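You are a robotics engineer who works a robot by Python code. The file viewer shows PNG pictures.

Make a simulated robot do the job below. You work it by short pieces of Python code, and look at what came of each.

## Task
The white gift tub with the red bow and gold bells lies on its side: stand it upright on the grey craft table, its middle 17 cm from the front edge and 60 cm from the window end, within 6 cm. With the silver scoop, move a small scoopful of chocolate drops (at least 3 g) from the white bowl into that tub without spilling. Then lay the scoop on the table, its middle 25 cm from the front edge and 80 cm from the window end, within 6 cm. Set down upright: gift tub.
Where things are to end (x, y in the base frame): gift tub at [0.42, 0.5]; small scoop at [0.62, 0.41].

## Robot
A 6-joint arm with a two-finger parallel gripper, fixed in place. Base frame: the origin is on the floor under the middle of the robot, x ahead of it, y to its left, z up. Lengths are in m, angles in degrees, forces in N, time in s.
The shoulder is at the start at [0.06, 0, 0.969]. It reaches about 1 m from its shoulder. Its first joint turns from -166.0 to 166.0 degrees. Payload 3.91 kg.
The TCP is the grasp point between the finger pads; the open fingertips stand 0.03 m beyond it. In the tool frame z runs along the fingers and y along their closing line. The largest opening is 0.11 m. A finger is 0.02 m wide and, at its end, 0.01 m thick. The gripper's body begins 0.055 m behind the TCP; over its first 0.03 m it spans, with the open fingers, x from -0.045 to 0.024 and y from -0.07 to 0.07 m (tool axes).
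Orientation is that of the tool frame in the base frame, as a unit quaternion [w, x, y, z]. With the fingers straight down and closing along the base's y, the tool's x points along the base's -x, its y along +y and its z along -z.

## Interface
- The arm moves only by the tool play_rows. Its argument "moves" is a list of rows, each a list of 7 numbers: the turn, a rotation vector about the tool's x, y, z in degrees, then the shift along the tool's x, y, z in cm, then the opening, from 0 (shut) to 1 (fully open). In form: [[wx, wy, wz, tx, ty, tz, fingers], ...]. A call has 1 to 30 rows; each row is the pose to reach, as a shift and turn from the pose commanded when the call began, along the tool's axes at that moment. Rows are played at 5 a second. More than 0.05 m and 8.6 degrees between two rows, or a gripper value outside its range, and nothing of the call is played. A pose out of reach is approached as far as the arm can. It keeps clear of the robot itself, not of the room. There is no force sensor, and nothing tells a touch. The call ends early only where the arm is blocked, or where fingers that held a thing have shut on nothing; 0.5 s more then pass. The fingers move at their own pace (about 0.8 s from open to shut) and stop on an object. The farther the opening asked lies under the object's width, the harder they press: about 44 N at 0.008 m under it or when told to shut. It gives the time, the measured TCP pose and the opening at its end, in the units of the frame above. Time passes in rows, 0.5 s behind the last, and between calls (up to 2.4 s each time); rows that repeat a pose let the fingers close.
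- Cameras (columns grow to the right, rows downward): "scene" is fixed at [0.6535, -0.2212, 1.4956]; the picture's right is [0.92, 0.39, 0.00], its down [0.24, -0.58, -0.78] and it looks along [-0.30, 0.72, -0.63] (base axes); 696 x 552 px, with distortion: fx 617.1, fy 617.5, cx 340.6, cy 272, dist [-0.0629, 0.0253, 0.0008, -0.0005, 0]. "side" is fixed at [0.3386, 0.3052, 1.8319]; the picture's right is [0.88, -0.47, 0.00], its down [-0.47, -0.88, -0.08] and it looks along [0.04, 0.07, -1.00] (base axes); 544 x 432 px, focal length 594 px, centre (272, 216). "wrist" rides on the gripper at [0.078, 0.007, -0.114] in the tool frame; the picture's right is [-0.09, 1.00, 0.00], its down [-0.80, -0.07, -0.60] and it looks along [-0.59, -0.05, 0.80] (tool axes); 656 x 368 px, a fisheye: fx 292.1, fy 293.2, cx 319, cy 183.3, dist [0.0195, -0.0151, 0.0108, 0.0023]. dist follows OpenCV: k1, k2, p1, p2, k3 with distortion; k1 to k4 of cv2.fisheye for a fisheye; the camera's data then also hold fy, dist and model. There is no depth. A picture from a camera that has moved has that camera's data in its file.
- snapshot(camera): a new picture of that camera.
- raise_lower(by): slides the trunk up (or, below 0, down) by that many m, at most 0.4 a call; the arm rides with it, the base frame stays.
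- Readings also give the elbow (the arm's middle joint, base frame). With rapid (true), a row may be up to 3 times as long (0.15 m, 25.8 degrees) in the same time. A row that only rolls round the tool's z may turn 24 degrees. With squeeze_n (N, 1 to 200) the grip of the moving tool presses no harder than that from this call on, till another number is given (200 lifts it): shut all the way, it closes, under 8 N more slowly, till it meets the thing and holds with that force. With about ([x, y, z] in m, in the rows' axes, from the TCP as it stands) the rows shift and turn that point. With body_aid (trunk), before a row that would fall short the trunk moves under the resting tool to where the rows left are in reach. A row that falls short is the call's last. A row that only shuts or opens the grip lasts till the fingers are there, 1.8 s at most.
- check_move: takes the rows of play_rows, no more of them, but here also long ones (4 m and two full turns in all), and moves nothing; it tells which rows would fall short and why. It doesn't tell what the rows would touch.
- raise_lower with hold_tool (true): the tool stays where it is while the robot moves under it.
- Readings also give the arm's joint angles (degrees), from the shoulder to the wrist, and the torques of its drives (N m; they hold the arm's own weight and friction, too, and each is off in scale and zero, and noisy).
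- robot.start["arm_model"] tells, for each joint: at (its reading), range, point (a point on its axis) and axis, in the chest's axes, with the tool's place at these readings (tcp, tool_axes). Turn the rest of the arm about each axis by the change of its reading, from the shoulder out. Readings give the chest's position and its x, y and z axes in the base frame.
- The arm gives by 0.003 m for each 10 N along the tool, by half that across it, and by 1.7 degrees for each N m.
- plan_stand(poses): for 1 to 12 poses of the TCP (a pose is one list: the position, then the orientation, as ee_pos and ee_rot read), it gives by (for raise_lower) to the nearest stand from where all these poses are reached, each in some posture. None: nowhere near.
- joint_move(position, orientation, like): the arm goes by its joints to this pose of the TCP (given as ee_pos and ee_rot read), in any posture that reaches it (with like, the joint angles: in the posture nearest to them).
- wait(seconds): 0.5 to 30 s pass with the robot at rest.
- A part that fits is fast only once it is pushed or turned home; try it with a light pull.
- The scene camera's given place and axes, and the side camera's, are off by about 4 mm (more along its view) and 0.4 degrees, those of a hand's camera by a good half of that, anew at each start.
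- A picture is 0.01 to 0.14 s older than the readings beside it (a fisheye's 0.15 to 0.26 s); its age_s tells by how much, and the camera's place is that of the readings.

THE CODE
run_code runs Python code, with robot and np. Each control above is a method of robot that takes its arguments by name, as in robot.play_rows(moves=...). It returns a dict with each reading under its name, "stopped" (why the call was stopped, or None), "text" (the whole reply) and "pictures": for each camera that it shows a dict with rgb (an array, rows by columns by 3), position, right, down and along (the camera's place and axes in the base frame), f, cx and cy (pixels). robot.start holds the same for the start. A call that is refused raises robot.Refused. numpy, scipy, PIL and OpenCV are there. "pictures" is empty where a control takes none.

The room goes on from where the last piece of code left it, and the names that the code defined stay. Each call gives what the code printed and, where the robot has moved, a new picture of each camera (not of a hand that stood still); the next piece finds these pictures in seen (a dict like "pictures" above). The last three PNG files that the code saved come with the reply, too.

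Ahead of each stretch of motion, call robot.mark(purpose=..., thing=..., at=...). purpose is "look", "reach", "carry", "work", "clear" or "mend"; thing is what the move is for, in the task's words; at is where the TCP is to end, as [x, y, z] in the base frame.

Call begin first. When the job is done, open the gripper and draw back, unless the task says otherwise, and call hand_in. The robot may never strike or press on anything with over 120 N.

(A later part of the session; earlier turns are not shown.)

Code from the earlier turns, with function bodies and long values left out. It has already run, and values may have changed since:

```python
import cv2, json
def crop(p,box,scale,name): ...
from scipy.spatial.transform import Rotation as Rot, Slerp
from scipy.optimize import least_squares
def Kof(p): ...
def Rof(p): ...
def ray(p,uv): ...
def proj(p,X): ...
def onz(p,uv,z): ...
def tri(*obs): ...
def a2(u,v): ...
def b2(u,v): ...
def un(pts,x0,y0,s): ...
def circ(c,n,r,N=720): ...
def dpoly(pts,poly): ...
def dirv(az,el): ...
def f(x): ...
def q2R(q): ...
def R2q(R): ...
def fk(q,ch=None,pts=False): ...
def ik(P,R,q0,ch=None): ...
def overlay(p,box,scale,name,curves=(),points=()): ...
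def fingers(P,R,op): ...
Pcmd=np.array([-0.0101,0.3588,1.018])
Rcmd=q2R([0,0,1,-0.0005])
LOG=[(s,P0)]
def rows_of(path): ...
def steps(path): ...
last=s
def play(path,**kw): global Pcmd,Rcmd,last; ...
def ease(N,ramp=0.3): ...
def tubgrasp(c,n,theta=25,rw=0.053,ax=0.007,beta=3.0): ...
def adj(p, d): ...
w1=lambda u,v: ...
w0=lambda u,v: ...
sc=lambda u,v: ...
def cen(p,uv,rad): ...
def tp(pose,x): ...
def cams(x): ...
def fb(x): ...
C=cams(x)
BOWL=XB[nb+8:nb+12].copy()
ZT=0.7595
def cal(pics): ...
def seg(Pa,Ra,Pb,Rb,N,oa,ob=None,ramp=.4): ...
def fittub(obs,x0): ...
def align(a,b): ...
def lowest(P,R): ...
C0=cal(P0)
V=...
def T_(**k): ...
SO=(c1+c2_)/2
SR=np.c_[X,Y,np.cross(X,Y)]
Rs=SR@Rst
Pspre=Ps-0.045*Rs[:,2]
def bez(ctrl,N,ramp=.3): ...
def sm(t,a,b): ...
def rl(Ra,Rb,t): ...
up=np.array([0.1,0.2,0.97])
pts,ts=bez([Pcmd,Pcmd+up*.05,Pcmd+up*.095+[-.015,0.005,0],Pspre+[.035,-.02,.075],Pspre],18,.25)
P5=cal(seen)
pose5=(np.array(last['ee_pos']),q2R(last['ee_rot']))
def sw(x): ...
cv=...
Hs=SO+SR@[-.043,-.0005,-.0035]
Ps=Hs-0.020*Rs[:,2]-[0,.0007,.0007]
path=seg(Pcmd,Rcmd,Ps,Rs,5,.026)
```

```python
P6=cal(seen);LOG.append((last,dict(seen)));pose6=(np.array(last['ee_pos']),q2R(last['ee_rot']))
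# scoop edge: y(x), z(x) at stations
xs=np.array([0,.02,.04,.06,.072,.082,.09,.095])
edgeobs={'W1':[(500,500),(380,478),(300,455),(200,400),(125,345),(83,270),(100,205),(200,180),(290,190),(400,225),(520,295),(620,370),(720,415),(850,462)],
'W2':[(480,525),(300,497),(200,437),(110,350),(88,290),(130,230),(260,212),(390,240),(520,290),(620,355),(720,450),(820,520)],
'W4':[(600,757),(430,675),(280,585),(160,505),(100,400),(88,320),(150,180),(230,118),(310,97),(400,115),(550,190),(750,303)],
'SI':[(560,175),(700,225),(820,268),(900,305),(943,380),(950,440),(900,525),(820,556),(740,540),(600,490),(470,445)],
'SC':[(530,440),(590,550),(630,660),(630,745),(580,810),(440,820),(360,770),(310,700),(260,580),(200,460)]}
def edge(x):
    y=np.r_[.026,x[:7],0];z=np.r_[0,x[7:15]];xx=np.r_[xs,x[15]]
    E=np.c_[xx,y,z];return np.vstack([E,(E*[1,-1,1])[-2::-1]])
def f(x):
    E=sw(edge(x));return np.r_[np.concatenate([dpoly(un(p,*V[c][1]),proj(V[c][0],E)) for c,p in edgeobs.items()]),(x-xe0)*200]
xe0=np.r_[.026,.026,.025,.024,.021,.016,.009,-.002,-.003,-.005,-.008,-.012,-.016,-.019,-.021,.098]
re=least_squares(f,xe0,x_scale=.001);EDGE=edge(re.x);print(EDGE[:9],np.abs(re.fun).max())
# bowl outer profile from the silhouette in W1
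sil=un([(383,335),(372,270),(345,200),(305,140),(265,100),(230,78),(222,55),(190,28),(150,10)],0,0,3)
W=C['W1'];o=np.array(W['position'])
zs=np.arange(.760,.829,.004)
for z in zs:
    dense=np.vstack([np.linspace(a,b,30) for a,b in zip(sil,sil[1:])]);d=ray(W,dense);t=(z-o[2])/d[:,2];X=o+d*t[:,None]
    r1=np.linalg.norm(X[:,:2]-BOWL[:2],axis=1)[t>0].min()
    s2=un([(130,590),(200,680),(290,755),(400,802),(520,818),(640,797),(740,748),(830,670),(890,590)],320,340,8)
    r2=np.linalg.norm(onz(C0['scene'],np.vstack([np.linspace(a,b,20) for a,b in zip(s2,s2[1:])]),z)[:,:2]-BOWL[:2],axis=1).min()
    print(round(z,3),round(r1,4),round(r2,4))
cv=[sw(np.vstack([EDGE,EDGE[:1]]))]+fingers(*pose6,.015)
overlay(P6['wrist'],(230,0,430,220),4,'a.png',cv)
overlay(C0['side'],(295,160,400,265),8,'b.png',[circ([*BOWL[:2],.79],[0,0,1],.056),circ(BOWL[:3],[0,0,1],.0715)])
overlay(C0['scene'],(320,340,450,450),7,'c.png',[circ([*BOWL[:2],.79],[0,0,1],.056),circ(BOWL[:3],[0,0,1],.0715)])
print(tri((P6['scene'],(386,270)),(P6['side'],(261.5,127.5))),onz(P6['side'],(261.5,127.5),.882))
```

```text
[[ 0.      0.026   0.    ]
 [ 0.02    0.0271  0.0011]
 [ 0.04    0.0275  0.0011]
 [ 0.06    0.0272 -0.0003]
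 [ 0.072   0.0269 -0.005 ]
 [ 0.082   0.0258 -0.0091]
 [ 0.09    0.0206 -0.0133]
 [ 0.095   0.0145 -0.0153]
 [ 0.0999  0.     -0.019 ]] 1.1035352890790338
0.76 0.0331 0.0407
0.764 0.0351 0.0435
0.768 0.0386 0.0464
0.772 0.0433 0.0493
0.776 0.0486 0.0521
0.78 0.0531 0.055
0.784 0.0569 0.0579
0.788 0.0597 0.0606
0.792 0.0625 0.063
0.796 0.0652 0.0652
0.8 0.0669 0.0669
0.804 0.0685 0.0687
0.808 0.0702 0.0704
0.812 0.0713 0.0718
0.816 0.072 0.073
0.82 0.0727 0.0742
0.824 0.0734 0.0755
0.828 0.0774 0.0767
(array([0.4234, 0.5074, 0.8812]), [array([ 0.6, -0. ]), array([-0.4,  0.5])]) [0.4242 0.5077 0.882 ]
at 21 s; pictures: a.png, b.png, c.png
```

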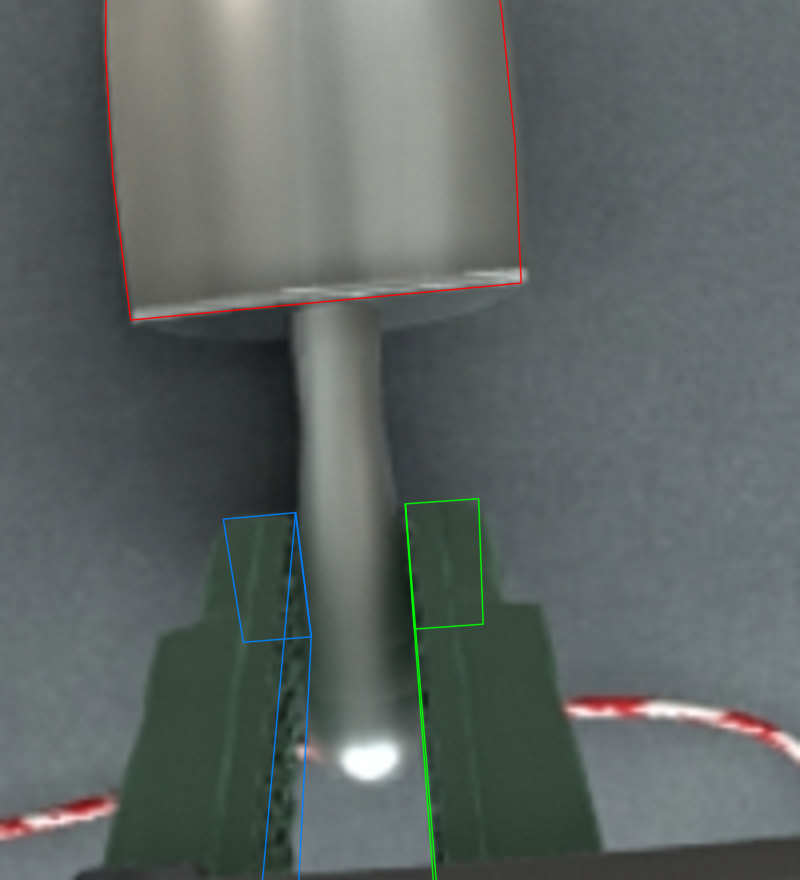

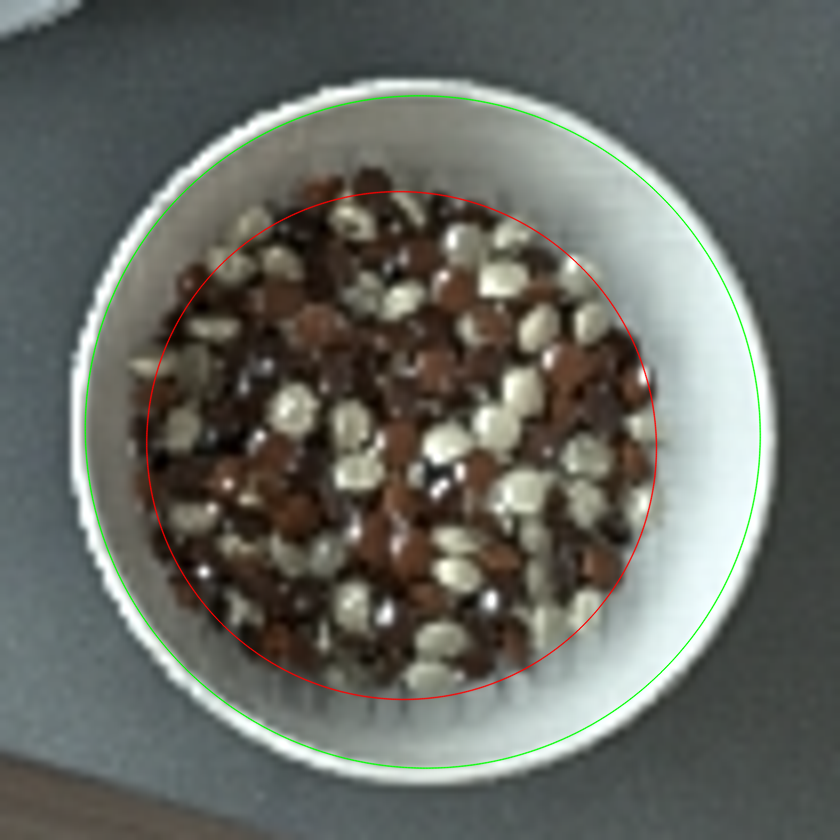

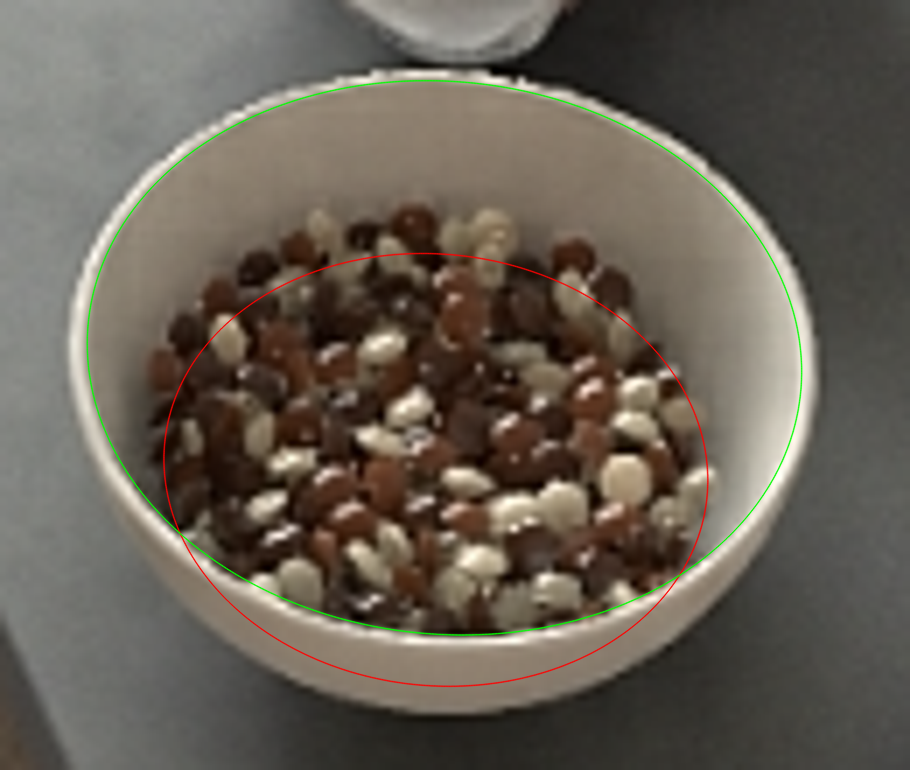

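```python
INN=np.array([(0,0.767),(0.02,0.768),(0.033,0.771),(0.041,0.7755),(0.050,0.783),(0.0565,0.790),(0.0615,0.798),(0.065,0.8055),(0.068,0.813),(0.070,0.821),(0.0712,0.8285)])
OUT=np.array([(0.075,0.8285),(0.0735,0.82),(0.0703,0.808),(0.067,0.80),(0.0627,0.792),(0.0572,0.784),(0.049,0.776),(0.036,0.767),(0.034,0.7595),(0,0.7595)])
poly=np.vstack([INN,OUT]);full=np.vstack([poly,(poly*[-1,1])[-2:0:-1]])
gr=np.arange(0,.25,.0005);gz=np.arange(.74,1.1,.0005)
from scipy import ndimage
mask=np.zeros((len(gz),len(gr)),np.uint8)
cv2.fillPoly(mask,[np.round(np.c_[poly[:,0]/.0005,(poly[:,1]-.74)/.0005]).astype(np.int32)],1)
SDF=(ndimage.distance_transform_edt(1-mask)-ndimage.distance_transform_edt(mask))*.0005
def bsdf(X): return ndimage.map_coordinates(SDF,[(X[:,2]-.74)/.0005,np.hypot(X[:,0],X[:,1])/.0005],order=1,mode='nearest')
E=EDGE[:9];sp=[]
def zbot(x): return np.interp(x,[0,.082,.09,.095,.1],[-.0252,-.0252,-.024,-.0225,-.0205])
for x in np.r_[np.arange(-.001,.09,.004),.092,.095,.098,.0998]:
    ye=np.interp(x,E[:,0],E[:,1]);ze=np.interp(x,E[:,0],E[:,2]);zb=zbot(x)
    am=np.arcsin(min(1,ye/.0275)) if x>.06 else np.pi/2
    for a in np.linspace(-am,am,15):
        sp.append([x,ye*np.sin(a)/np.sin(am),zb+(ze-zb)*(1-np.cos(a))/(1-np.cos(am))])
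SP=np.array(sp);TIP=np.array([.1,0,-.020])
# scoop frame in tool frame
Ot=Rcmd.T@(SO-Pcmd-[.0005,0,.0005]);Rt=Rcmd.T@SR
fp=np.array([[x,y,z] for x in (-.01,0,.01) for y in (-.0175,0,.0175) for z in np.arange(-.05,.031,.005)])
HP=np.vstack([(fp-Ot)@Rt,[[x,0,-.012] for x in np.arange(-.066,0,.003)]])
def Ry(p): return Rot.from_euler('y',p,degrees=True).as_matrix()
def clear(r,z,p):
    R=Ry(p);T=np.array([r,0,z]);d=bsdf((SP-TIP)@R.T+T);fr=SP[:,0]>.07
    return d[fr].min(),d[~fr].min(),bsdf((HP-TIP)@R.T+T).min()
for z in (.775,.778,.782,.786,.79,.795,.80,.805,.81,.82,.83):
    row=[]
    for r in (-.04,-.03,-.02,-.01,0,.01,.02,.03,.04,.045,.05,.055,.06):
        ps=[p for p in range(-20,85) if min(clear(r,z,p)[1:])>.004]
        row.append('%3d/%4.1f'%(ps[0],clear(r,z,ps[0])[0]*1000) if ps else '   --   ')
    print(z,' '.join(row))
```

```text
0.775 -20/-2.2 -20/-2.5 -20/-4.3  48/ 7.3  43/ 7.7  39/ 7.2  35/ 6.5  26/ 4.1  24/-0.4  23/-2.4  23/-2.5  22/-2.3  23/-2.4
0.778 -20/-2.3 -20/-2.4 -20/-2.4  47/10.3  42/10.7  38/10.2  34/ 9.3  25/ 7.0  23/ 2.5  22/-1.1  21/-2.5  21/-2.3  21/-1.3
0.782 -20/-2.5 -20/-2.5  50/13.1  45/14.2  40/14.7  36/14.1  33/13.2  24/10.7  21/ 5.6  20/ 2.4  20/-1.2  19/-2.3  20/-2.3
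0.786 -20/-1.3 -20/-2.3  48/17.0  42/18.2  38/18.7  34/18.1  31/17.1  23/14.3  19/ 8.5  19/ 5.3  18/ 2.0  17/-2.2  17/-2.3
0.79 -20/-2.0 -20/-2.5  45/19.2  40/22.2  35/22.6  32/22.1  29/21.0  22/17.7  18/11.6  17/ 8.4  16/ 4.5  16/ 1.0  15/-1.8
0.795 -20/-2.5 -20/-2.5  42/20.1  37/26.7  32/27.6  29/27.1  26/25.8  21/21.9  15/15.4  15/11.6  14/ 8.0  14/ 3.8  13/-0.7
0.8 -20/-1.8  46/14.5  39/20.9  33/27.6  29/32.5  26/32.1  23/30.6  20/25.7  13/18.6  12/14.8  12/10.7  11/ 6.3  11/ 2.1
0.805 -20/-2.2  41/13.8  34/20.8  30/28.7  26/35.9  23/37.0  21/35.5  18/29.4  10/21.7  10/17.5  10/13.2   9/ 8.7   9/ 4.3
0.81 -20/-2.1  36/13.3  30/21.2  25/28.9  22/36.5  19/41.6  18/39.7  16/32.8   8/24.3   8/19.9   7/15.4   7/10.8   7/ 6.3
0.82  31/ 4.0  25/12.1  20/20.7  17/29.0  14/36.1  13/41.9  11/45.2  11/37.8   3/28.4   3/23.8   3/19.0   3/14.2   2/ 9.3
0.83  14/ 3.8  11/11.6   9/20.6   8/29.1   7/36.6   6/42.8   5/46.8   5/40.8  -2/30.8  -2/25.8  -2/20.9  -2/15.9  -2/11.1
at 21 s; pictures: none, as the robot has not moved
```

```python
TC=np.array([.424,.5075,.882]);HEAD=-20
def Rz(a): return Rot.from_euler('z',a,degrees=True).as_matrix()
def tool_of(T,Rsc):
    R=Rsc@Rt.T;return T-R@(Ot+Rt@TIP),R
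def bowlpose(r,z,p,head=None):
    h=HEAD if head is None else head
    return tool_of(np.r_[BOWL[:2],0]+Rz(h)@[r,0,z],Rz(h)@Ry(p))
GB=np.array([[x,y,z] for x in (-.03,0,.03) for y in np.linspace(-.065,.065,7) for z in (-.055,-.08,-.11)]+[[x,y,z] for x in (.065,.1) for y in (-.015,.03) for z in (-.1,-.14)]+[[-.05,y,z] for y in (-.02,.02) for z in (-.055,-.1)])
def allpts(P,R): return P+np.vstack([Ot+SP@Rt.T,Ot+HP@Rt.T,GB])@R.T
def tubd(X):
    rr=np.linalg.norm(X[:,:2]-TC[:2],axis=1)-np.interp(X[:,2],[.76,.87],[.047,.059]);zz=X[:,2]-TC[2]
    return (np.hypot(np.maximum(rr,0),np.maximum(zz,0))+np.minimum(np.maximum(rr,zz),0)).min()
def report(path,q=None):
    q=np.array(last['joint angles']) if q is None else q
    for P,R,o in path:
        q,e=ik(P,R,q);X=allpts(P,R);Rsc=R@Rt
        print(np.round(q),P.round(3),'tip',(P+R@(Ot+Rt@TIP)).round(3),'pitch %.0f tub %.0f bowl %.1f table %.0f'%(-np.degrees(np.arcsin(Rsc[2,0])),tubd(X)*1e3,bsdf(X-np.r_[BOWL[:2],0]).min()*1e3,(X[:,2].min()-ZT)*1e3))
    return q
T0=Pcmd+Rcmd@(Ot+Rt@TIP);T1=np.r_[BOWL[:2],0]+Rz(HEAD)@[-.034,0,.825]
pts,ts=bez([T0,T0+[-.003,-.005,.04],[.325,.45,.86],[.42,.35,.885],T1+[-.004,.002,.035],T1],21,.25)
pathA=[(*tool_of(T,rl(Rcmd@Rt,Rz(HEAD)@Ry(57),sm(t,.03,1.1)/sm(1,.03,1.1))),0) for T,t in zip(pts,ts)]
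q=report(pathA);print(steps(pathA))
KEY=np.array([(-.034,.825,57),(-.033,.802,57),(-.026,.786,56),(-.015,.7785,52),(0,.776,45),(.015,.7765,39),(.030,.779,29),(.042,.785,22),(.050,.793,17),(.055,.804,12),(.057,.816,6),(.055,.830,-1),(.046,.850,-9),(.036,.870,-13)])
report([(*bowlpose(*k),0) for k in KEY],q)
```

```text
[-88.  77.   0.  31. -15. 100. -48.] [0.193 0.644 0.8  ] tip [0.296 0.532 0.767] pitch -0 tub 78 bowl 174.5 table 2
[-88.  76.   0.  32. -15. 100. -48.] [0.193 0.642 0.808] tip [0.296 0.53  0.775] pitch 0 tub 77 bowl 174.5 table 10
[-88.  74.   0.  34. -15. 100. -48.] [0.194 0.637 0.821] tip [0.297 0.525 0.787] pitch 0 tub 74 bowl 174.5 table 22
[-88.  71.   0.  37. -15.  98. -48.] [0.196 0.627 0.838] tip [0.3   0.516 0.801] pitch 1 tub 68 bowl 174.5 table 37
[-87.  66.   0.  42. -14.  96. -50.] [0.201 0.613 0.857] tip [0.305 0.504 0.815] pitch 3 tub 59 bowl 174.5 table 51
[-86.  62.   0.  48. -13.  93. -51.] [0.208 0.596 0.876] tip [0.311 0.49  0.827] pitch 6 tub 51 bowl 170.4 table 64
[-85.  57.   0.  53. -11.  90. -54.] [0.216 0.577 0.894] tip [0.319 0.476 0.837] pitch 9 tub 42 bowl 155.0 table 75
[-83.  53.   0.  58.  -9.  87. -57.] [0.225 0.558 0.913] tip [0.328 0.461 0.846] pitch 13 tub 34 bowl 139.3 table 85
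[-81.  48.   0.  63.  -7.  84. -62.] [0.237 0.537 0.931] tip [0.338 0.446 0.854] pitch 17 tub 28 bowl 123.6 table 93
[-78.  44.   0.  66.  -4.  81. -67.] [0.251 0.515 0.948] tip [0.348 0.431 0.86 ] pitch 22 tub 25 bowl 108.1 table 100
[-75.  40.   0.  69.  -0.  80. -73.] [0.266 0.493 0.964] tip [0.36  0.416 0.866] pitch 27 tub 25 bowl 93.0 table 106
[-71.  37.   0.  71.   3.  79. -80.] [0.283 0.47  0.978] tip [0.372 0.402 0.87 ] pitch 31 tub 30 bowl 78.7 table 110
[-66.  34.   0.  73.   7.  79. -87.] [0.301 0.448 0.99 ] tip [0.385 0.388 0.873] pitch 36 tub 38 bowl 65.6 table 113
[-61.  33.   0.  73.  11.  80. -94.] [0.321 0.425 0.999] tip [0.399 0.374 0.875] pitch 41 tub 49 bowl 54.6 table 115
[ -57.   32.    0.   73.   14.   82. -101.] [0.341 0.404 1.006] tip [0.414 0.361 0.874] pitch 45 tub 60 bowl 46.9 table 115
[ -52.   32.    0.   73.   18.   84. -108.] [0.362 0.384 1.008] tip [0.428 0.349 0.871] pitch 49 tub 71 bowl 42.4 table 111
[ -48.   33.    0.   72.   20.   85. -114.] [0.381 0.368 1.002] tip [0.442 0.34  0.862] pitch 52 tub 79 bowl 38.8 table 102
[ -45.   35.    0.   72.   22.   85. -118.] [0.394 0.358 0.992] tip [0.45  0.335 0.848] pitch 54 tub 83 bowl 33.7 table 89
[ -44.   36.    0.   72.   23.   85. -120.] [0.401 0.353 0.981] tip [0.454 0.333 0.836] pitch 56 tub 83 bowl 28.4 table 76
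[ -43.   37.    0.   72.   24.   85. -122.] [0.404 0.351 0.974] tip [0.456 0.332 0.828] pitch 57 tub 83 bowl 25.1 table 68
[ -43.   37.    0.   72.   24.   85. -122.] [0.404 0.35  0.971] tip [0.456 0.332 0.825] pitch 57 tub 83 bowl 24.0 table 65
(np.float64(0.031586292621209315), np.float64(5.067569563442459))
[ -43.   37.    0.   72.   24.   85. -122.] [0.404 0.35  0.971] tip [0.456 0.332 0.825] pitch 57 tub 83 bowl 24.0 table 65
[ -43.   39.    0.   74.   24.   82. -124.] [0.405 0.35  0.948] tip [0.457 0.332 0.802] pitch 57 tub 79 bowl 12.4 table 42
[ -43.   40.    0.   74.   23.   79. -124.] [0.41  0.348 0.931] tip [0.464 0.329 0.786] pitch 56 tub 80 bowl 8.4 table 26
[ -44.   40.    0.   76.   20.   75. -123.] [0.411 0.348 0.919] tip [0.474 0.325 0.778] pitch 52 tub 81 bowl 8.2 table 19
[ -47.   39.    0.   80.   15.   68. -120.] [0.409 0.348 0.907] tip [0.488 0.32  0.776] pitch 45 tub 80 bowl 8.1 table 16
[ -49.   38.    0.   83.    9.   63. -116.] [0.411 0.348 0.898] tip [0.502 0.315 0.776] pitch 39 tub 81 bowl 8.2 table 17
[ -53.   38.    0.   88.   -1.   54. -106.] [0.406 0.349 0.882] tip [0.516 0.31  0.779] pitch 29 tub 63 bowl 8.0 table 19
[-56.  38.   0.  92. -10.  48. -97.] [0.407 0.349 0.873] tip [0.527 0.306 0.785] pitch 22 tub 52 bowl 6.5 table 25
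[-58.  38.   0.  95. -18.  46. -90.] [0.407 0.349 0.87 ] tip [0.535 0.303 0.793] pitch 17 tub 46 bowl 6.6 table 33
[-60.  39.   0.  97. -26.  44. -82.] [0.406 0.349 0.869] tip [0.54  0.301 0.804] pitch 12 tub 43 bowl 8.3 table 43
[-62.  39.   0. 100. -36.  43. -71.] [0.402 0.351 0.865] tip [0.542 0.301 0.816] pitch 6 tub 39 bowl 9.0 table 53
[-64.  41.   0. 103. -48.  44. -58.] [0.396 0.353 0.861] tip [0.54  0.301 0.83 ] pitch -1 tub 36 bowl 7.2 table 64
[-68.  42.   0. 105. -58.  48. -46.] [0.385 0.357 0.859] tip [0.531 0.305 0.85 ] pitch -9 tub 39 bowl 10.4 table 70
[-70.  42.   0. 106. -61.  52. -42.] [0.375 0.361 0.869] tip [0.522 0.308 0.87 ] pitch -13 tub 45 bowl 16.8 table 80
at 21 s; pictures: none, as the robot has not moved
```

```python
ck=robot.check_move(moves=rows_of(pathA))['text'];print(ck)
if 'every row' in ck:
    robot.mark(purpose='carry',thing='silver scoop',at=[float(v) for v in pathA[-1][0]])
    r=play(pathA)
```

```text
every row is in reach
clock: 25.6
ee_pos: [0.4059, 0.3497, 0.9712]
ee_rot: [-0.04, 0.958, -0.169, -0.229]
opening: 0.0151
joint angles: [-42.6, 36.5, 0.0, 72.5, 23.9, 84.5, -122.6]
joint torques: [-0.32, -22.15, 0.0, -7.39, -0.47, 0.14, -0.04]
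elbow: [0.2173, 0.1449, 1.342]
joints allow a turn about the tool's z of: [290.0, -50.0]
trunk travel left (down, up): [-0.384, 0.156]
chest position: [0.0011, 0.0002, 0.9697]
chest axes: [[1.0, 0.0, -0.0008], [0.0, 1.0, -0.0012], [0.0008, 0.0012, 1.0]]
stopped None err mm [ 1.4655 -0.3041  0.2957] deg [-0.0822 -0.0981  0.0013]
at 26 s; pictures: scene, wrist, side
```

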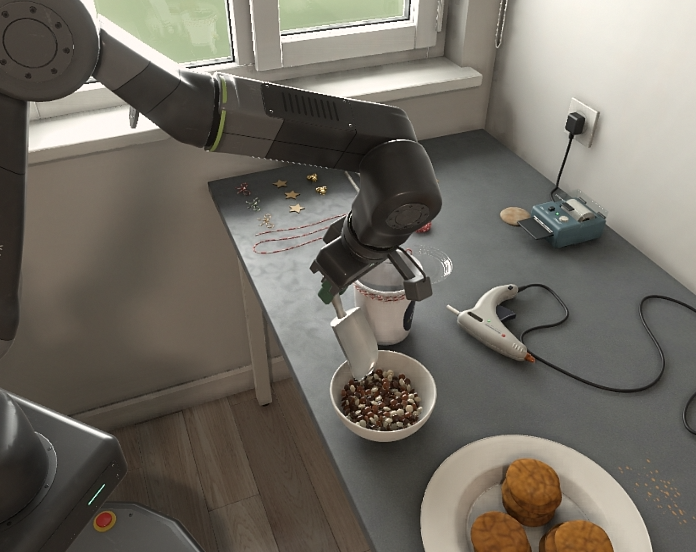

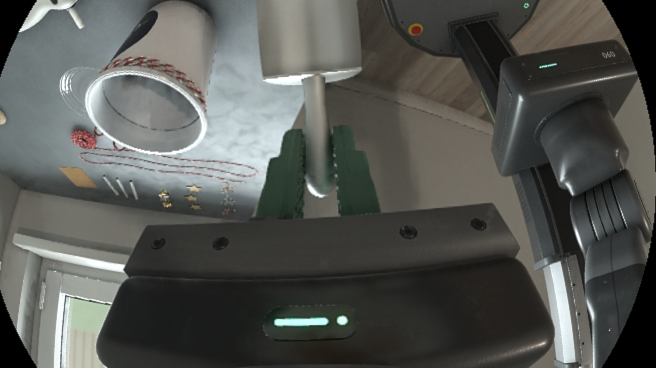

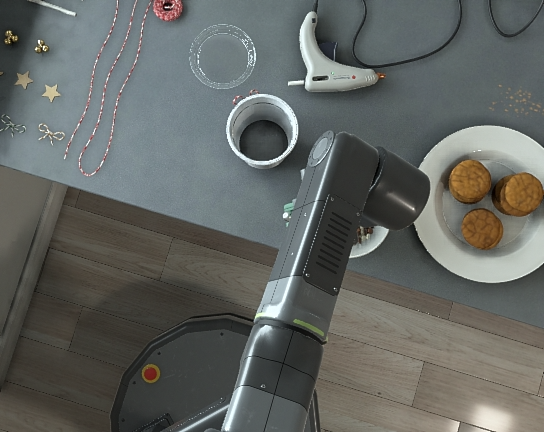

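```python
def scoopcurves(P,R):
    return [P+(Ot+np.vstack([EDGE,EDGE[:1]])@Rt.T)@R.T,P+(Ot+SP[:15]@Rt.T)@R.T,P+(Ot+SP[7::15]@Rt.T)@R.T]
def now(): return np.array(last['ee_pos']),q2R(last['ee_rot'])
P7=cal(seen);LOG.append((last,dict(seen)))
cv=scoopcurves(*now())+[circ(BOWL[:3],[0,0,1],BOWL[3]),circ(TC,[0,0,1],.0583)]
overlay(P7['scene'],(305,270,450,450),6,'a.png',cv)
overlay(P7['wrist'],(70,0,430,220),3.3,'b.png',cv)
```

```text
at 26 s; pictures: a.png, b.png
```

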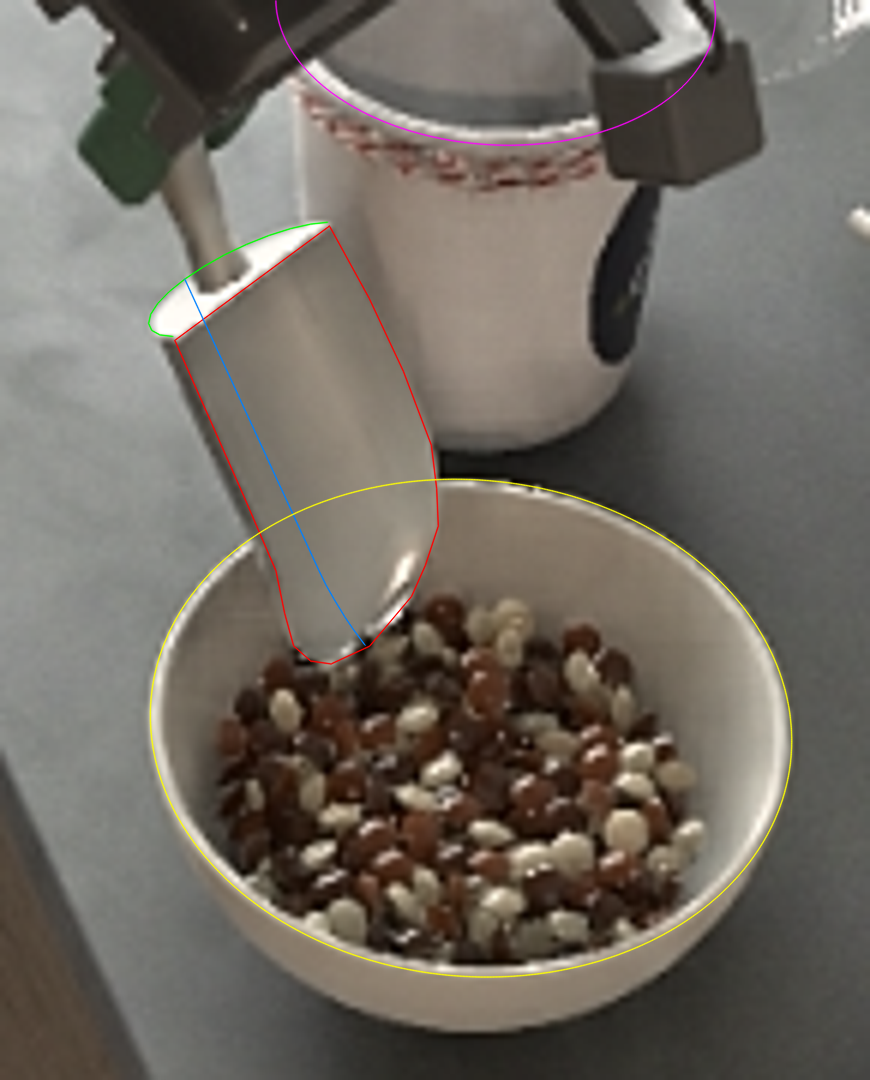

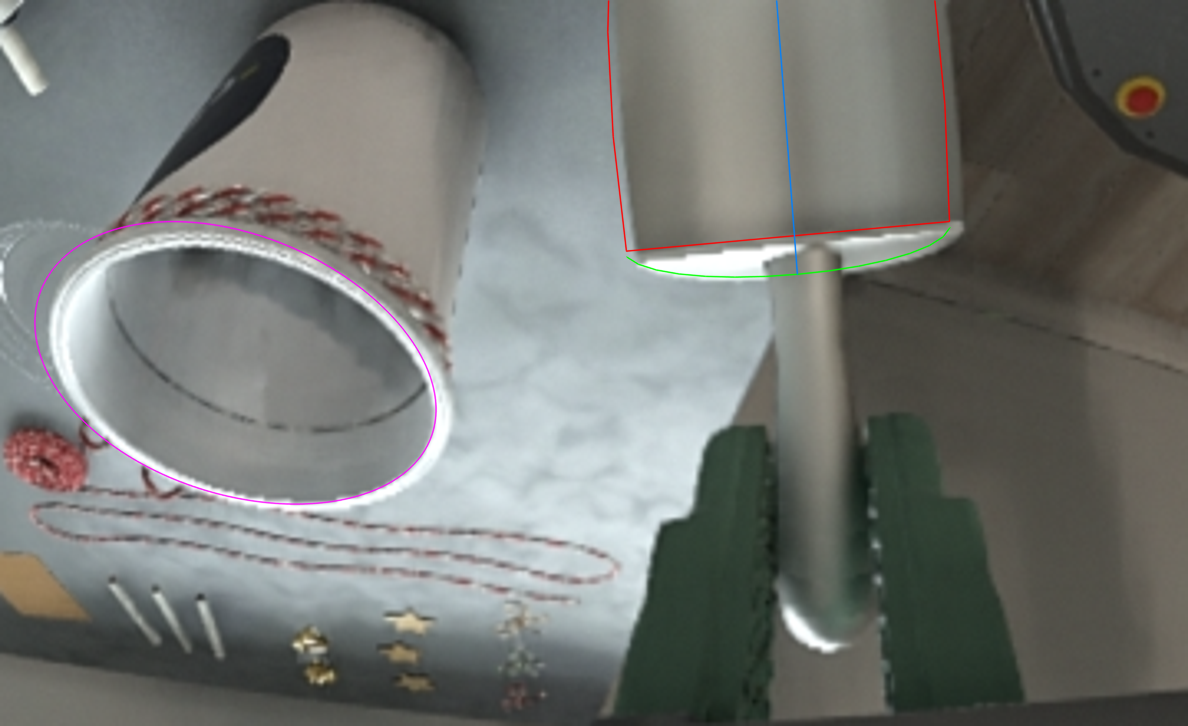

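```python
from scipy.interpolate import PchipInterpolator
def keypath(K,N,ramp=.2,w=.0008):
    K=np.array(K,float);L=np.r_[0,np.cumsum(np.linalg.norm(np.diff(K*[1,1,w],axis=0),axis=1))]
    return PchipInterpolator(L,K)(ease(N,ramp)*L[-1])
ks=keypath(KEY[:7],16)
pathB=[(*bowlpose(*k),0) for k in ks]
print(steps(pathB),min(bsdf(allpts(P,R)-np.r_[BOWL[:2],0]).min() for P,R,_ in pathB))
robot.mark(purpose='work',thing='chocolate drops',at=[float(v) for v in bowlpose(*KEY[-1])[0]])
r=play(pathB)
```

```text
(np.float64(0.007886836598190311), np.float64(3.956267983361185)) 0.007809698822308339
clock: 29.1
ee_pos: [0.4049, 0.3499, 0.8826]
ee_rot: [0.001, 0.985, -0.173, 0.005]
opening: 0.0153
joint angles: [-53.1, 37.6, 0.0, 88.4, -0.7, 53.8, -106.6]
joint torques: [0.97, -20.15, -0.07, -5.93, -1.39, -0.34, -0.04]
elbow: [0.1948, 0.1778, 1.3402]
joints allow a turn about the tool's z of: [270.0, -60.0]
trunk travel left (down, up): [-0.384, 0.156]
chest position: [0.0001, 0.0014, 0.9689]
chest axes: [[1.0, -0.0001, -0.0002], [0.0001, 1.0, -0.0014], [0.0002, 0.0014, 1.0]]
stopped None err mm [-1.323   0.5469  0.4483] deg [0.1291 0.3956 0.0768]
at 29 s; pictures: scene, wrist, side
```

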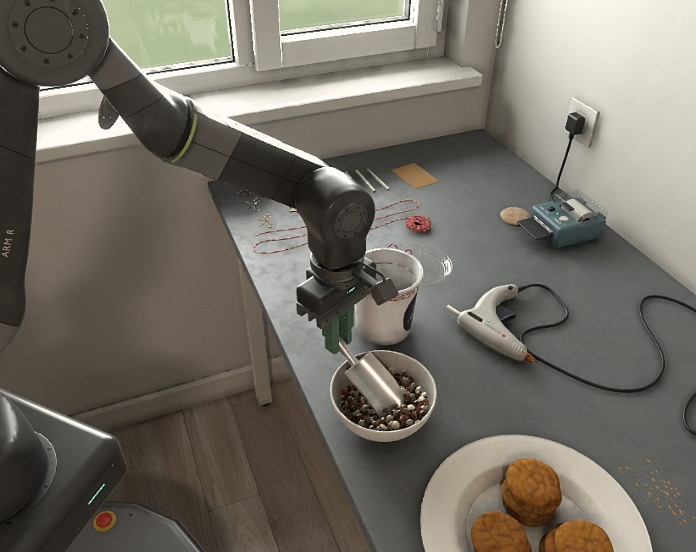

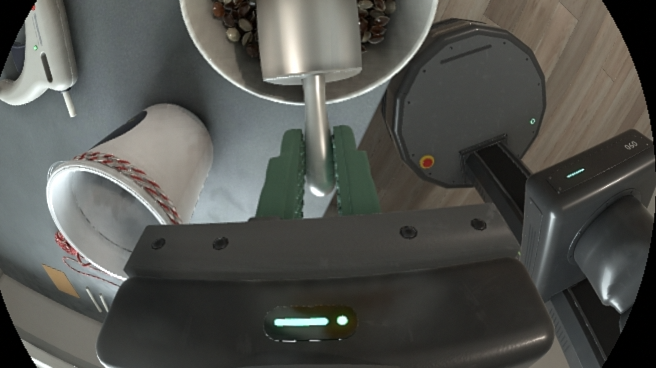

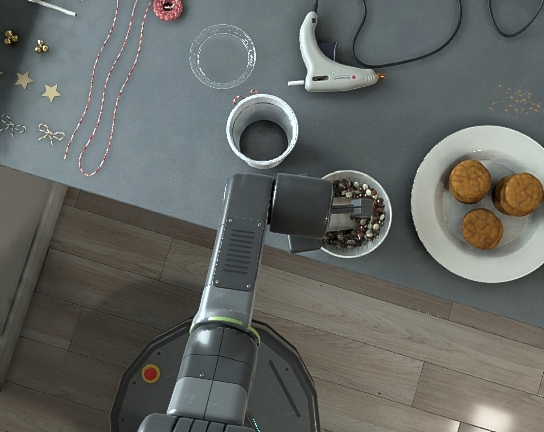

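```python
P8=cal(seen);LOG.append((last,dict(seen)))
cv=scoopcurves(*now())+[circ(BOWL[:3],[0,0,1],BOWL[3])]
overlay(P8['scene'],(315,325,450,450),8,'a.png',cv)
overlay(P8['wrist'],(160,0,460,220),4,'b.png',cv)
overlay(P8['side'],(295,160,400,265),8,'c.png',cv)
```

```text
at 29 s; pictures: a.png, b.png, c.png
```

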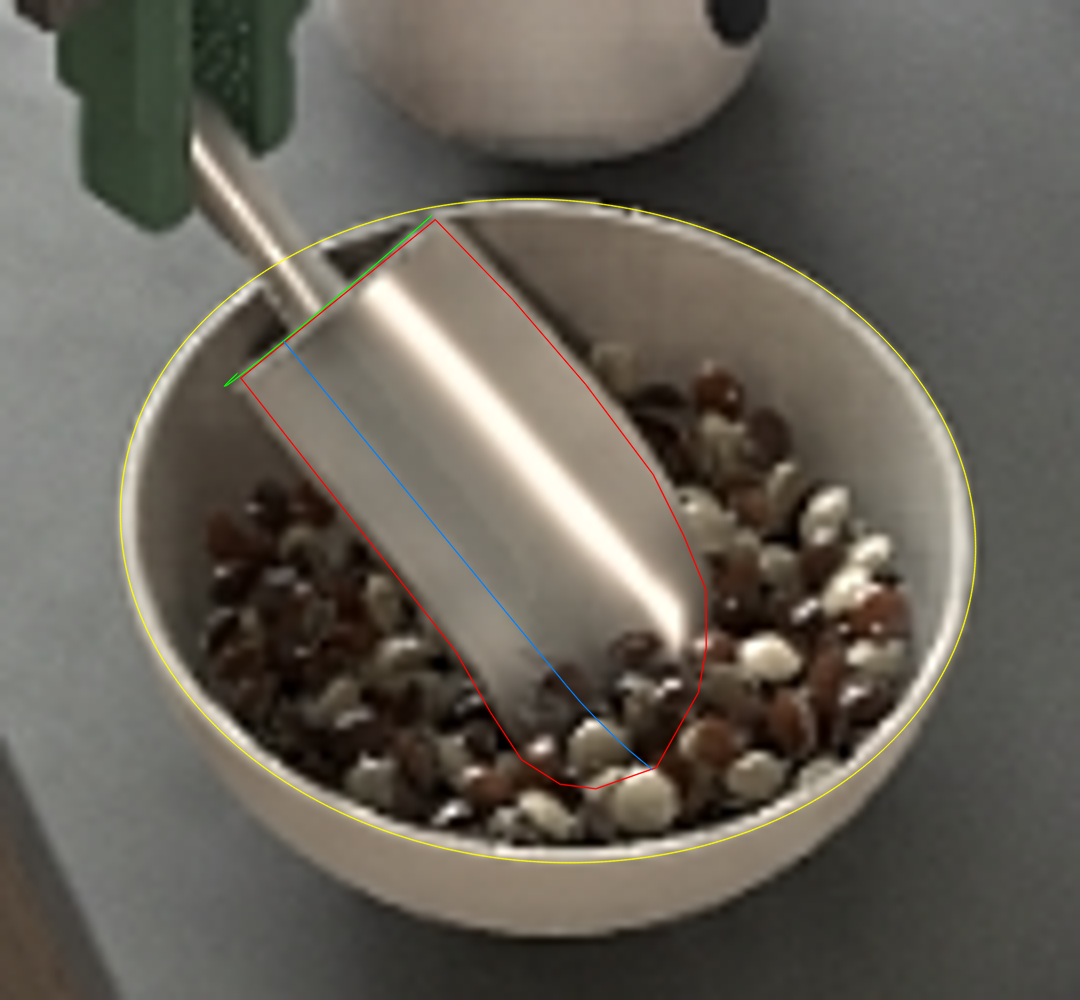

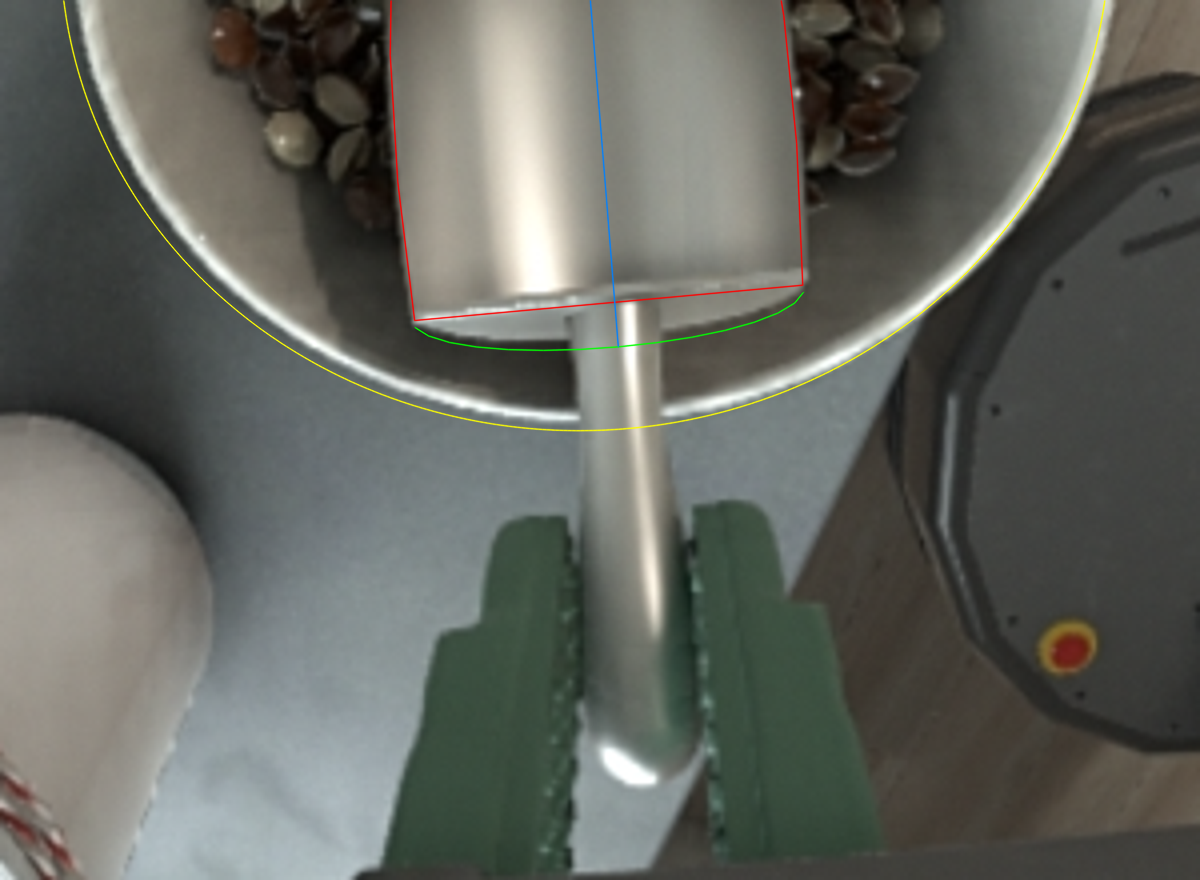

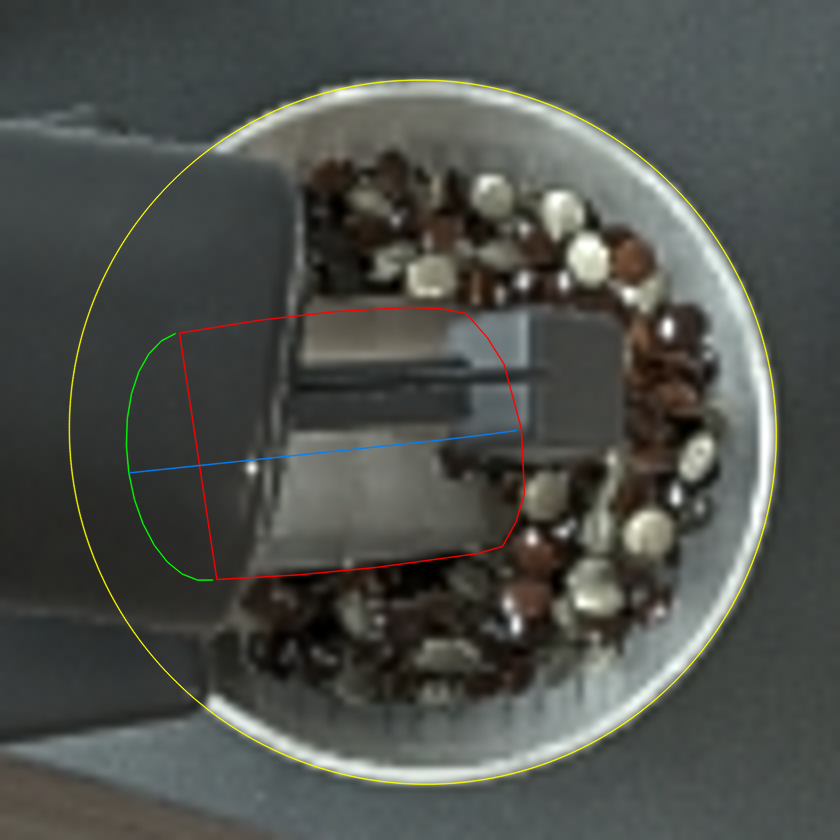

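```python
KEY2=[(.030,.779,29),(.039,.7812,22.5),(.0468,.7868,19),(.0528,.794,15),(.0575,.803,10.5),(.0605,.814,6),(.061,.827,0),(.055,.846,-8),(.040,.866,-14)]
ks=keypath(KEY2,18)
pathC=[(*bowlpose(*k),0) for k in ks]
for k in ks: print(k,np.round(np.array(clear(*k))*1000,1))
print(steps(pathC))
if min(min(clear(*k)) for k in ks)>.0025:
    robot.mark(purpose='work',thing='chocolate drops',at=[float(v) for v in pathC[-1][0]])
    r=play(pathC)
```

```text
[ 0.0314  0.7791 27.8322] [ 7.6  9.3 12.2]
[ 0.0352  0.7799 24.8888] [ 6.3 10.1  8.7]
[ 0.0406  0.7819 21.7097] [ 5.2 12.3  6. ]
[ 0.0463  0.7863 19.267 ] [ 4.8 16.5  6.9]
[ 0.051   0.7915 16.3457] [ 4.8 19.7  6.9]
[ 0.0548  0.7973 13.2683] [ 5.2 22.4  6.5]
[ 0.0577  0.8036 10.2141] [ 5.7 24.4  6.5]
[0.0599 0.8104 7.4772] [ 6.5 25.7  7.1]
[0.0607 0.8173 4.5167] [ 8.  25.9  7.2]
[0.061  0.8242 1.2498] [ 9.3 25.8  6.4]
[ 0.0606  0.8311 -1.8242] [10.8 25.5  6.1]
[ 0.0585  0.8379 -4.8235] [15.4 24.3  6.2]
[ 0.0557  0.8445 -7.4641] [21.8 22.8  7. ]
[ 0.0526  0.8507 -9.6031] [28.5 21.4  8.6]
[  0.0486   0.8566 -11.4956] [35.5 19.8 10.9]
[  0.0444   0.8616 -12.9276] [42.  18.  13.5]
[  0.0412   0.8649 -13.7464] [46.6 16.7 15.7]
[  0.04    0.866 -14.   ] [48.2 16.3 16.6]
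(np.float64(0.005556874780879622), np.float64(3.2668640985119994))
clock: 34.2
ee_pos: [0.3783, 0.3598, 0.8625]
ee_rot: [0.065, 0.913, -0.16, 0.37]
opening: 0.0152
joint angles: [-69.4, 43.1, 0.0, 106.6, -63.0, 51.4, -40.0]
joint torques: [0.06, -20.8, -0.13, -4.17, -0.64, 0.61, -0.14]
elbow: [0.1516, 0.2426, 1.3147]
joints allow a turn about the tool's z of: [210.0, -130.0]
trunk travel left (down, up): [-0.384, 0.156]
chest position: [0.0001, 0.0015, 0.9689]
chest axes: [[1.0, 0.0, -0.0002], [0.0, 1.0, -0.0016], [0.0002, 0.0016, 1.0]]
stopped None err mm [-0.6948  0.5366  0.7061] deg [-0.058  -0.111   0.1134]
at 34 s; pictures: scene, wrist, side
```

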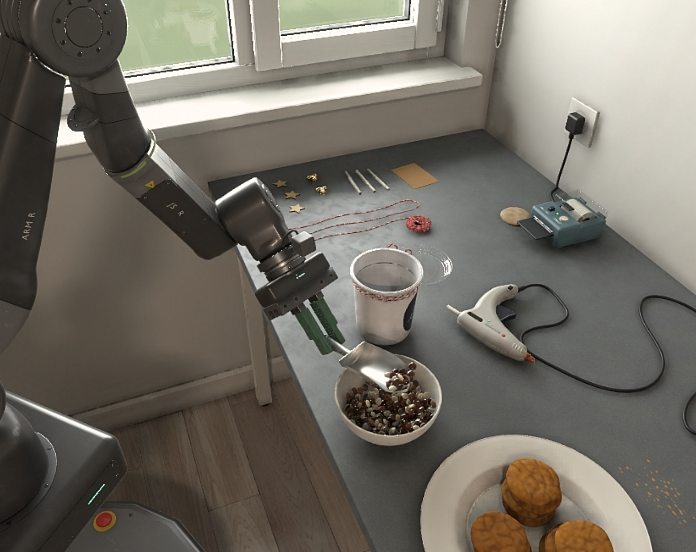

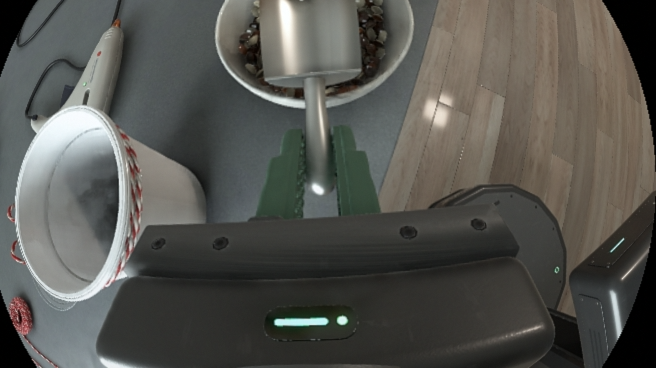

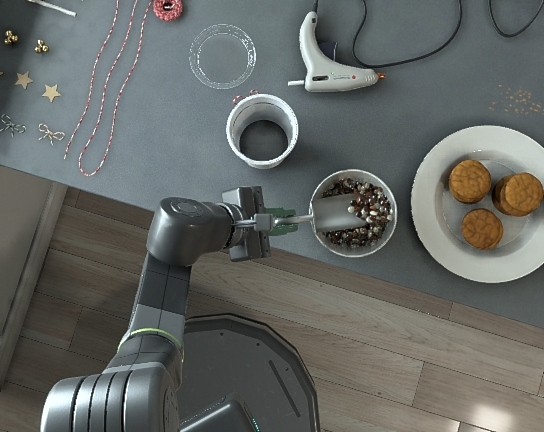

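```python
P9=cal(seen);LOG.append((last,dict(seen)))
print(onz(P9['side'],(353.3,213),.8275))
cv=scoopcurves(*now())[:1]
overlay(P9['scene'],(360,335,440,410),13,'a.png',cv)
overlay(P9['side'],(330,175,405,245),14,'b.png',cv)
```

```text
[0.4971 0.3159 0.8275]
at 34 s; pictures: a.png, b.png
```

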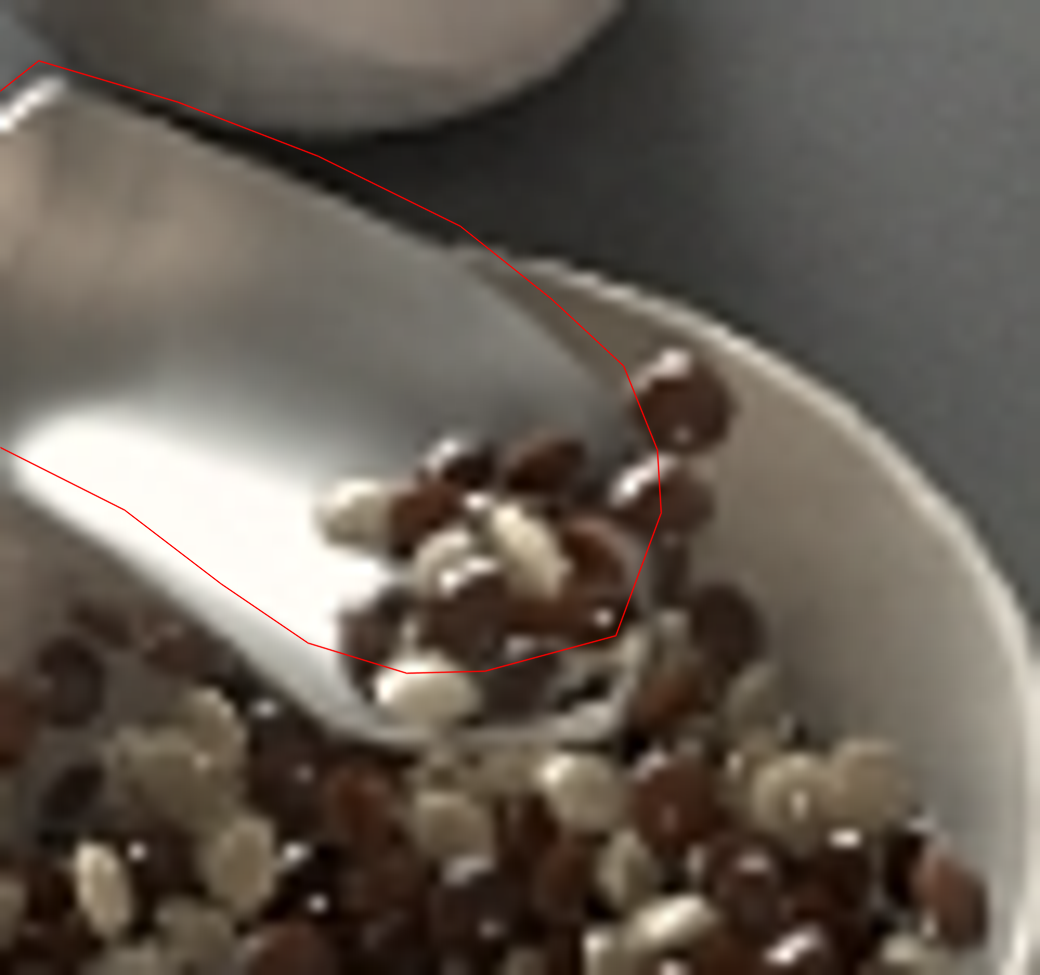

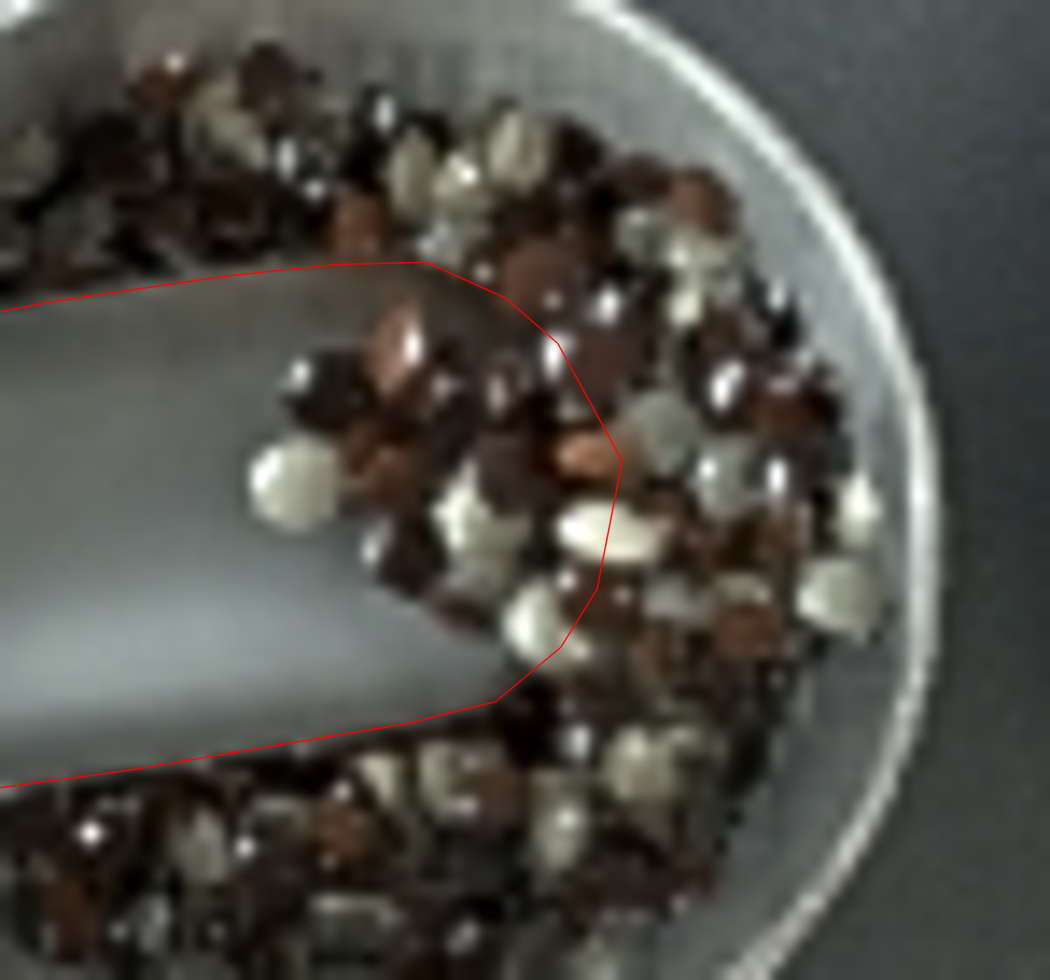

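```python
Ot0,Rt0=Ot.copy(),Rt.copy();G=np.array([0,0,.02])
def inhand(x):
    D=Rt0@Rot.from_rotvec(np.radians(x[:3])).as_matrix()@Rt0.T
    return G+D@(Ot0-G)+x[3:6],D@Rt0
oSC=un([(150,125),(300,185),(450,255),(560,345),(615,405),(640,670),(605,735),(480,748),(380,745),(320,710),(200,610),(60,510)],360,335,13)
oSI=un([(100,300),(300,268),(100,772),(300,742),(450,715)],330,175,14)
Pn,Rn=now()
def f(x):
    O,R=inhand(x);E=Pn+(O+EDGE@R.T)@Rn.T
    return np.r_[dpoly(oSC,proj(P9['scene'],E)),dpoly(oSI,proj(P9['side'],E)),proj(P9['scene'],E[0])[0]-un((62,80),360,335,13),x[:3]/5,x[3:]/.001]
rr=least_squares(f,np.zeros(6)+1e-4,x_scale=[1,1,1,.001,.001,.001]);print(rr.x,np.round(rr.fun,1))
Ot,Rt=inhand(rr.x)
BOWL0=BOWL.copy();BOWL[:2]=[.4971,.3159]
Tn=Pcmd+Rcmd@(Ot+Rt@TIP);print(Tn,Rz(HEAD).T@(Tn-np.r_[BOWL[:2],0]))
T2=np.r_[BOWL[:2],0]+Rz(HEAD)@[.008,0,.893]
R2=Rz(HEAD)@Ry(-28)
pathD=[(*tool_of(Tn+(T2-Tn)*t,rl(Rcmd@Rt,R2,t)),0) for t in ease(7,.4)]
q=report(pathD);print(steps(pathD))
```

```text
[ 0.5026  4.6602  0.0737  0.0009 -0.0005  0.0004] [ 0.4  0.   0.8  0.6  0.2  0.3  1.1  0.   0.8  0.   0.4  0.8  0.4  0.   0.1  0.2  0.3 -0.7  0.3  0.1  0.9  0.   0.9 -0.5  0.4]
[0.5277 0.3067 0.8547] [0.0319 0.0018 0.8547]
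[-70.  44.   0. 106. -64.  52. -39.] [0.378 0.36  0.861] tip [0.526 0.307 0.857] pitch -10 tub 40 bowl 6.0 table 74
[-71.  45.   0. 107. -66.  54. -36.] [0.374 0.361 0.859] tip [0.523 0.308 0.863] pitch -13 tub 41 bowl 6.1 table 72
[-72.  46.   0. 107. -69.  57. -32.] [0.37  0.362 0.857] tip [0.518 0.309 0.87 ] pitch -17 tub 42 bowl 7.4 table 70
[-73.  48.   0. 107. -71.  60. -29.] [0.367 0.363 0.854] tip [0.514 0.311 0.878] pitch -21 tub 44 bowl 8.9 table 67
[-74.  50.   0. 107. -73.  63. -26.] [0.364 0.364 0.852] tip [0.509 0.312 0.885] pitch -24 tub 46 bowl 10.8 table 65
[-75.  51.   0. 107. -74.  66. -24.] [0.362 0.364 0.85 ] tip [0.506 0.313 0.891] pitch -27 tub 46 bowl 12.4 table 63
[-75.  52.   0. 107. -74.  67. -23.] [0.362 0.364 0.849] tip [0.505 0.313 0.893] pitch -28 tub 46 bowl 13.0 table 63
(np.float64(0.004882478976056186), np.float64(3.7596830361255753))
at 34 s; pictures: none, as the robot has not moved
```

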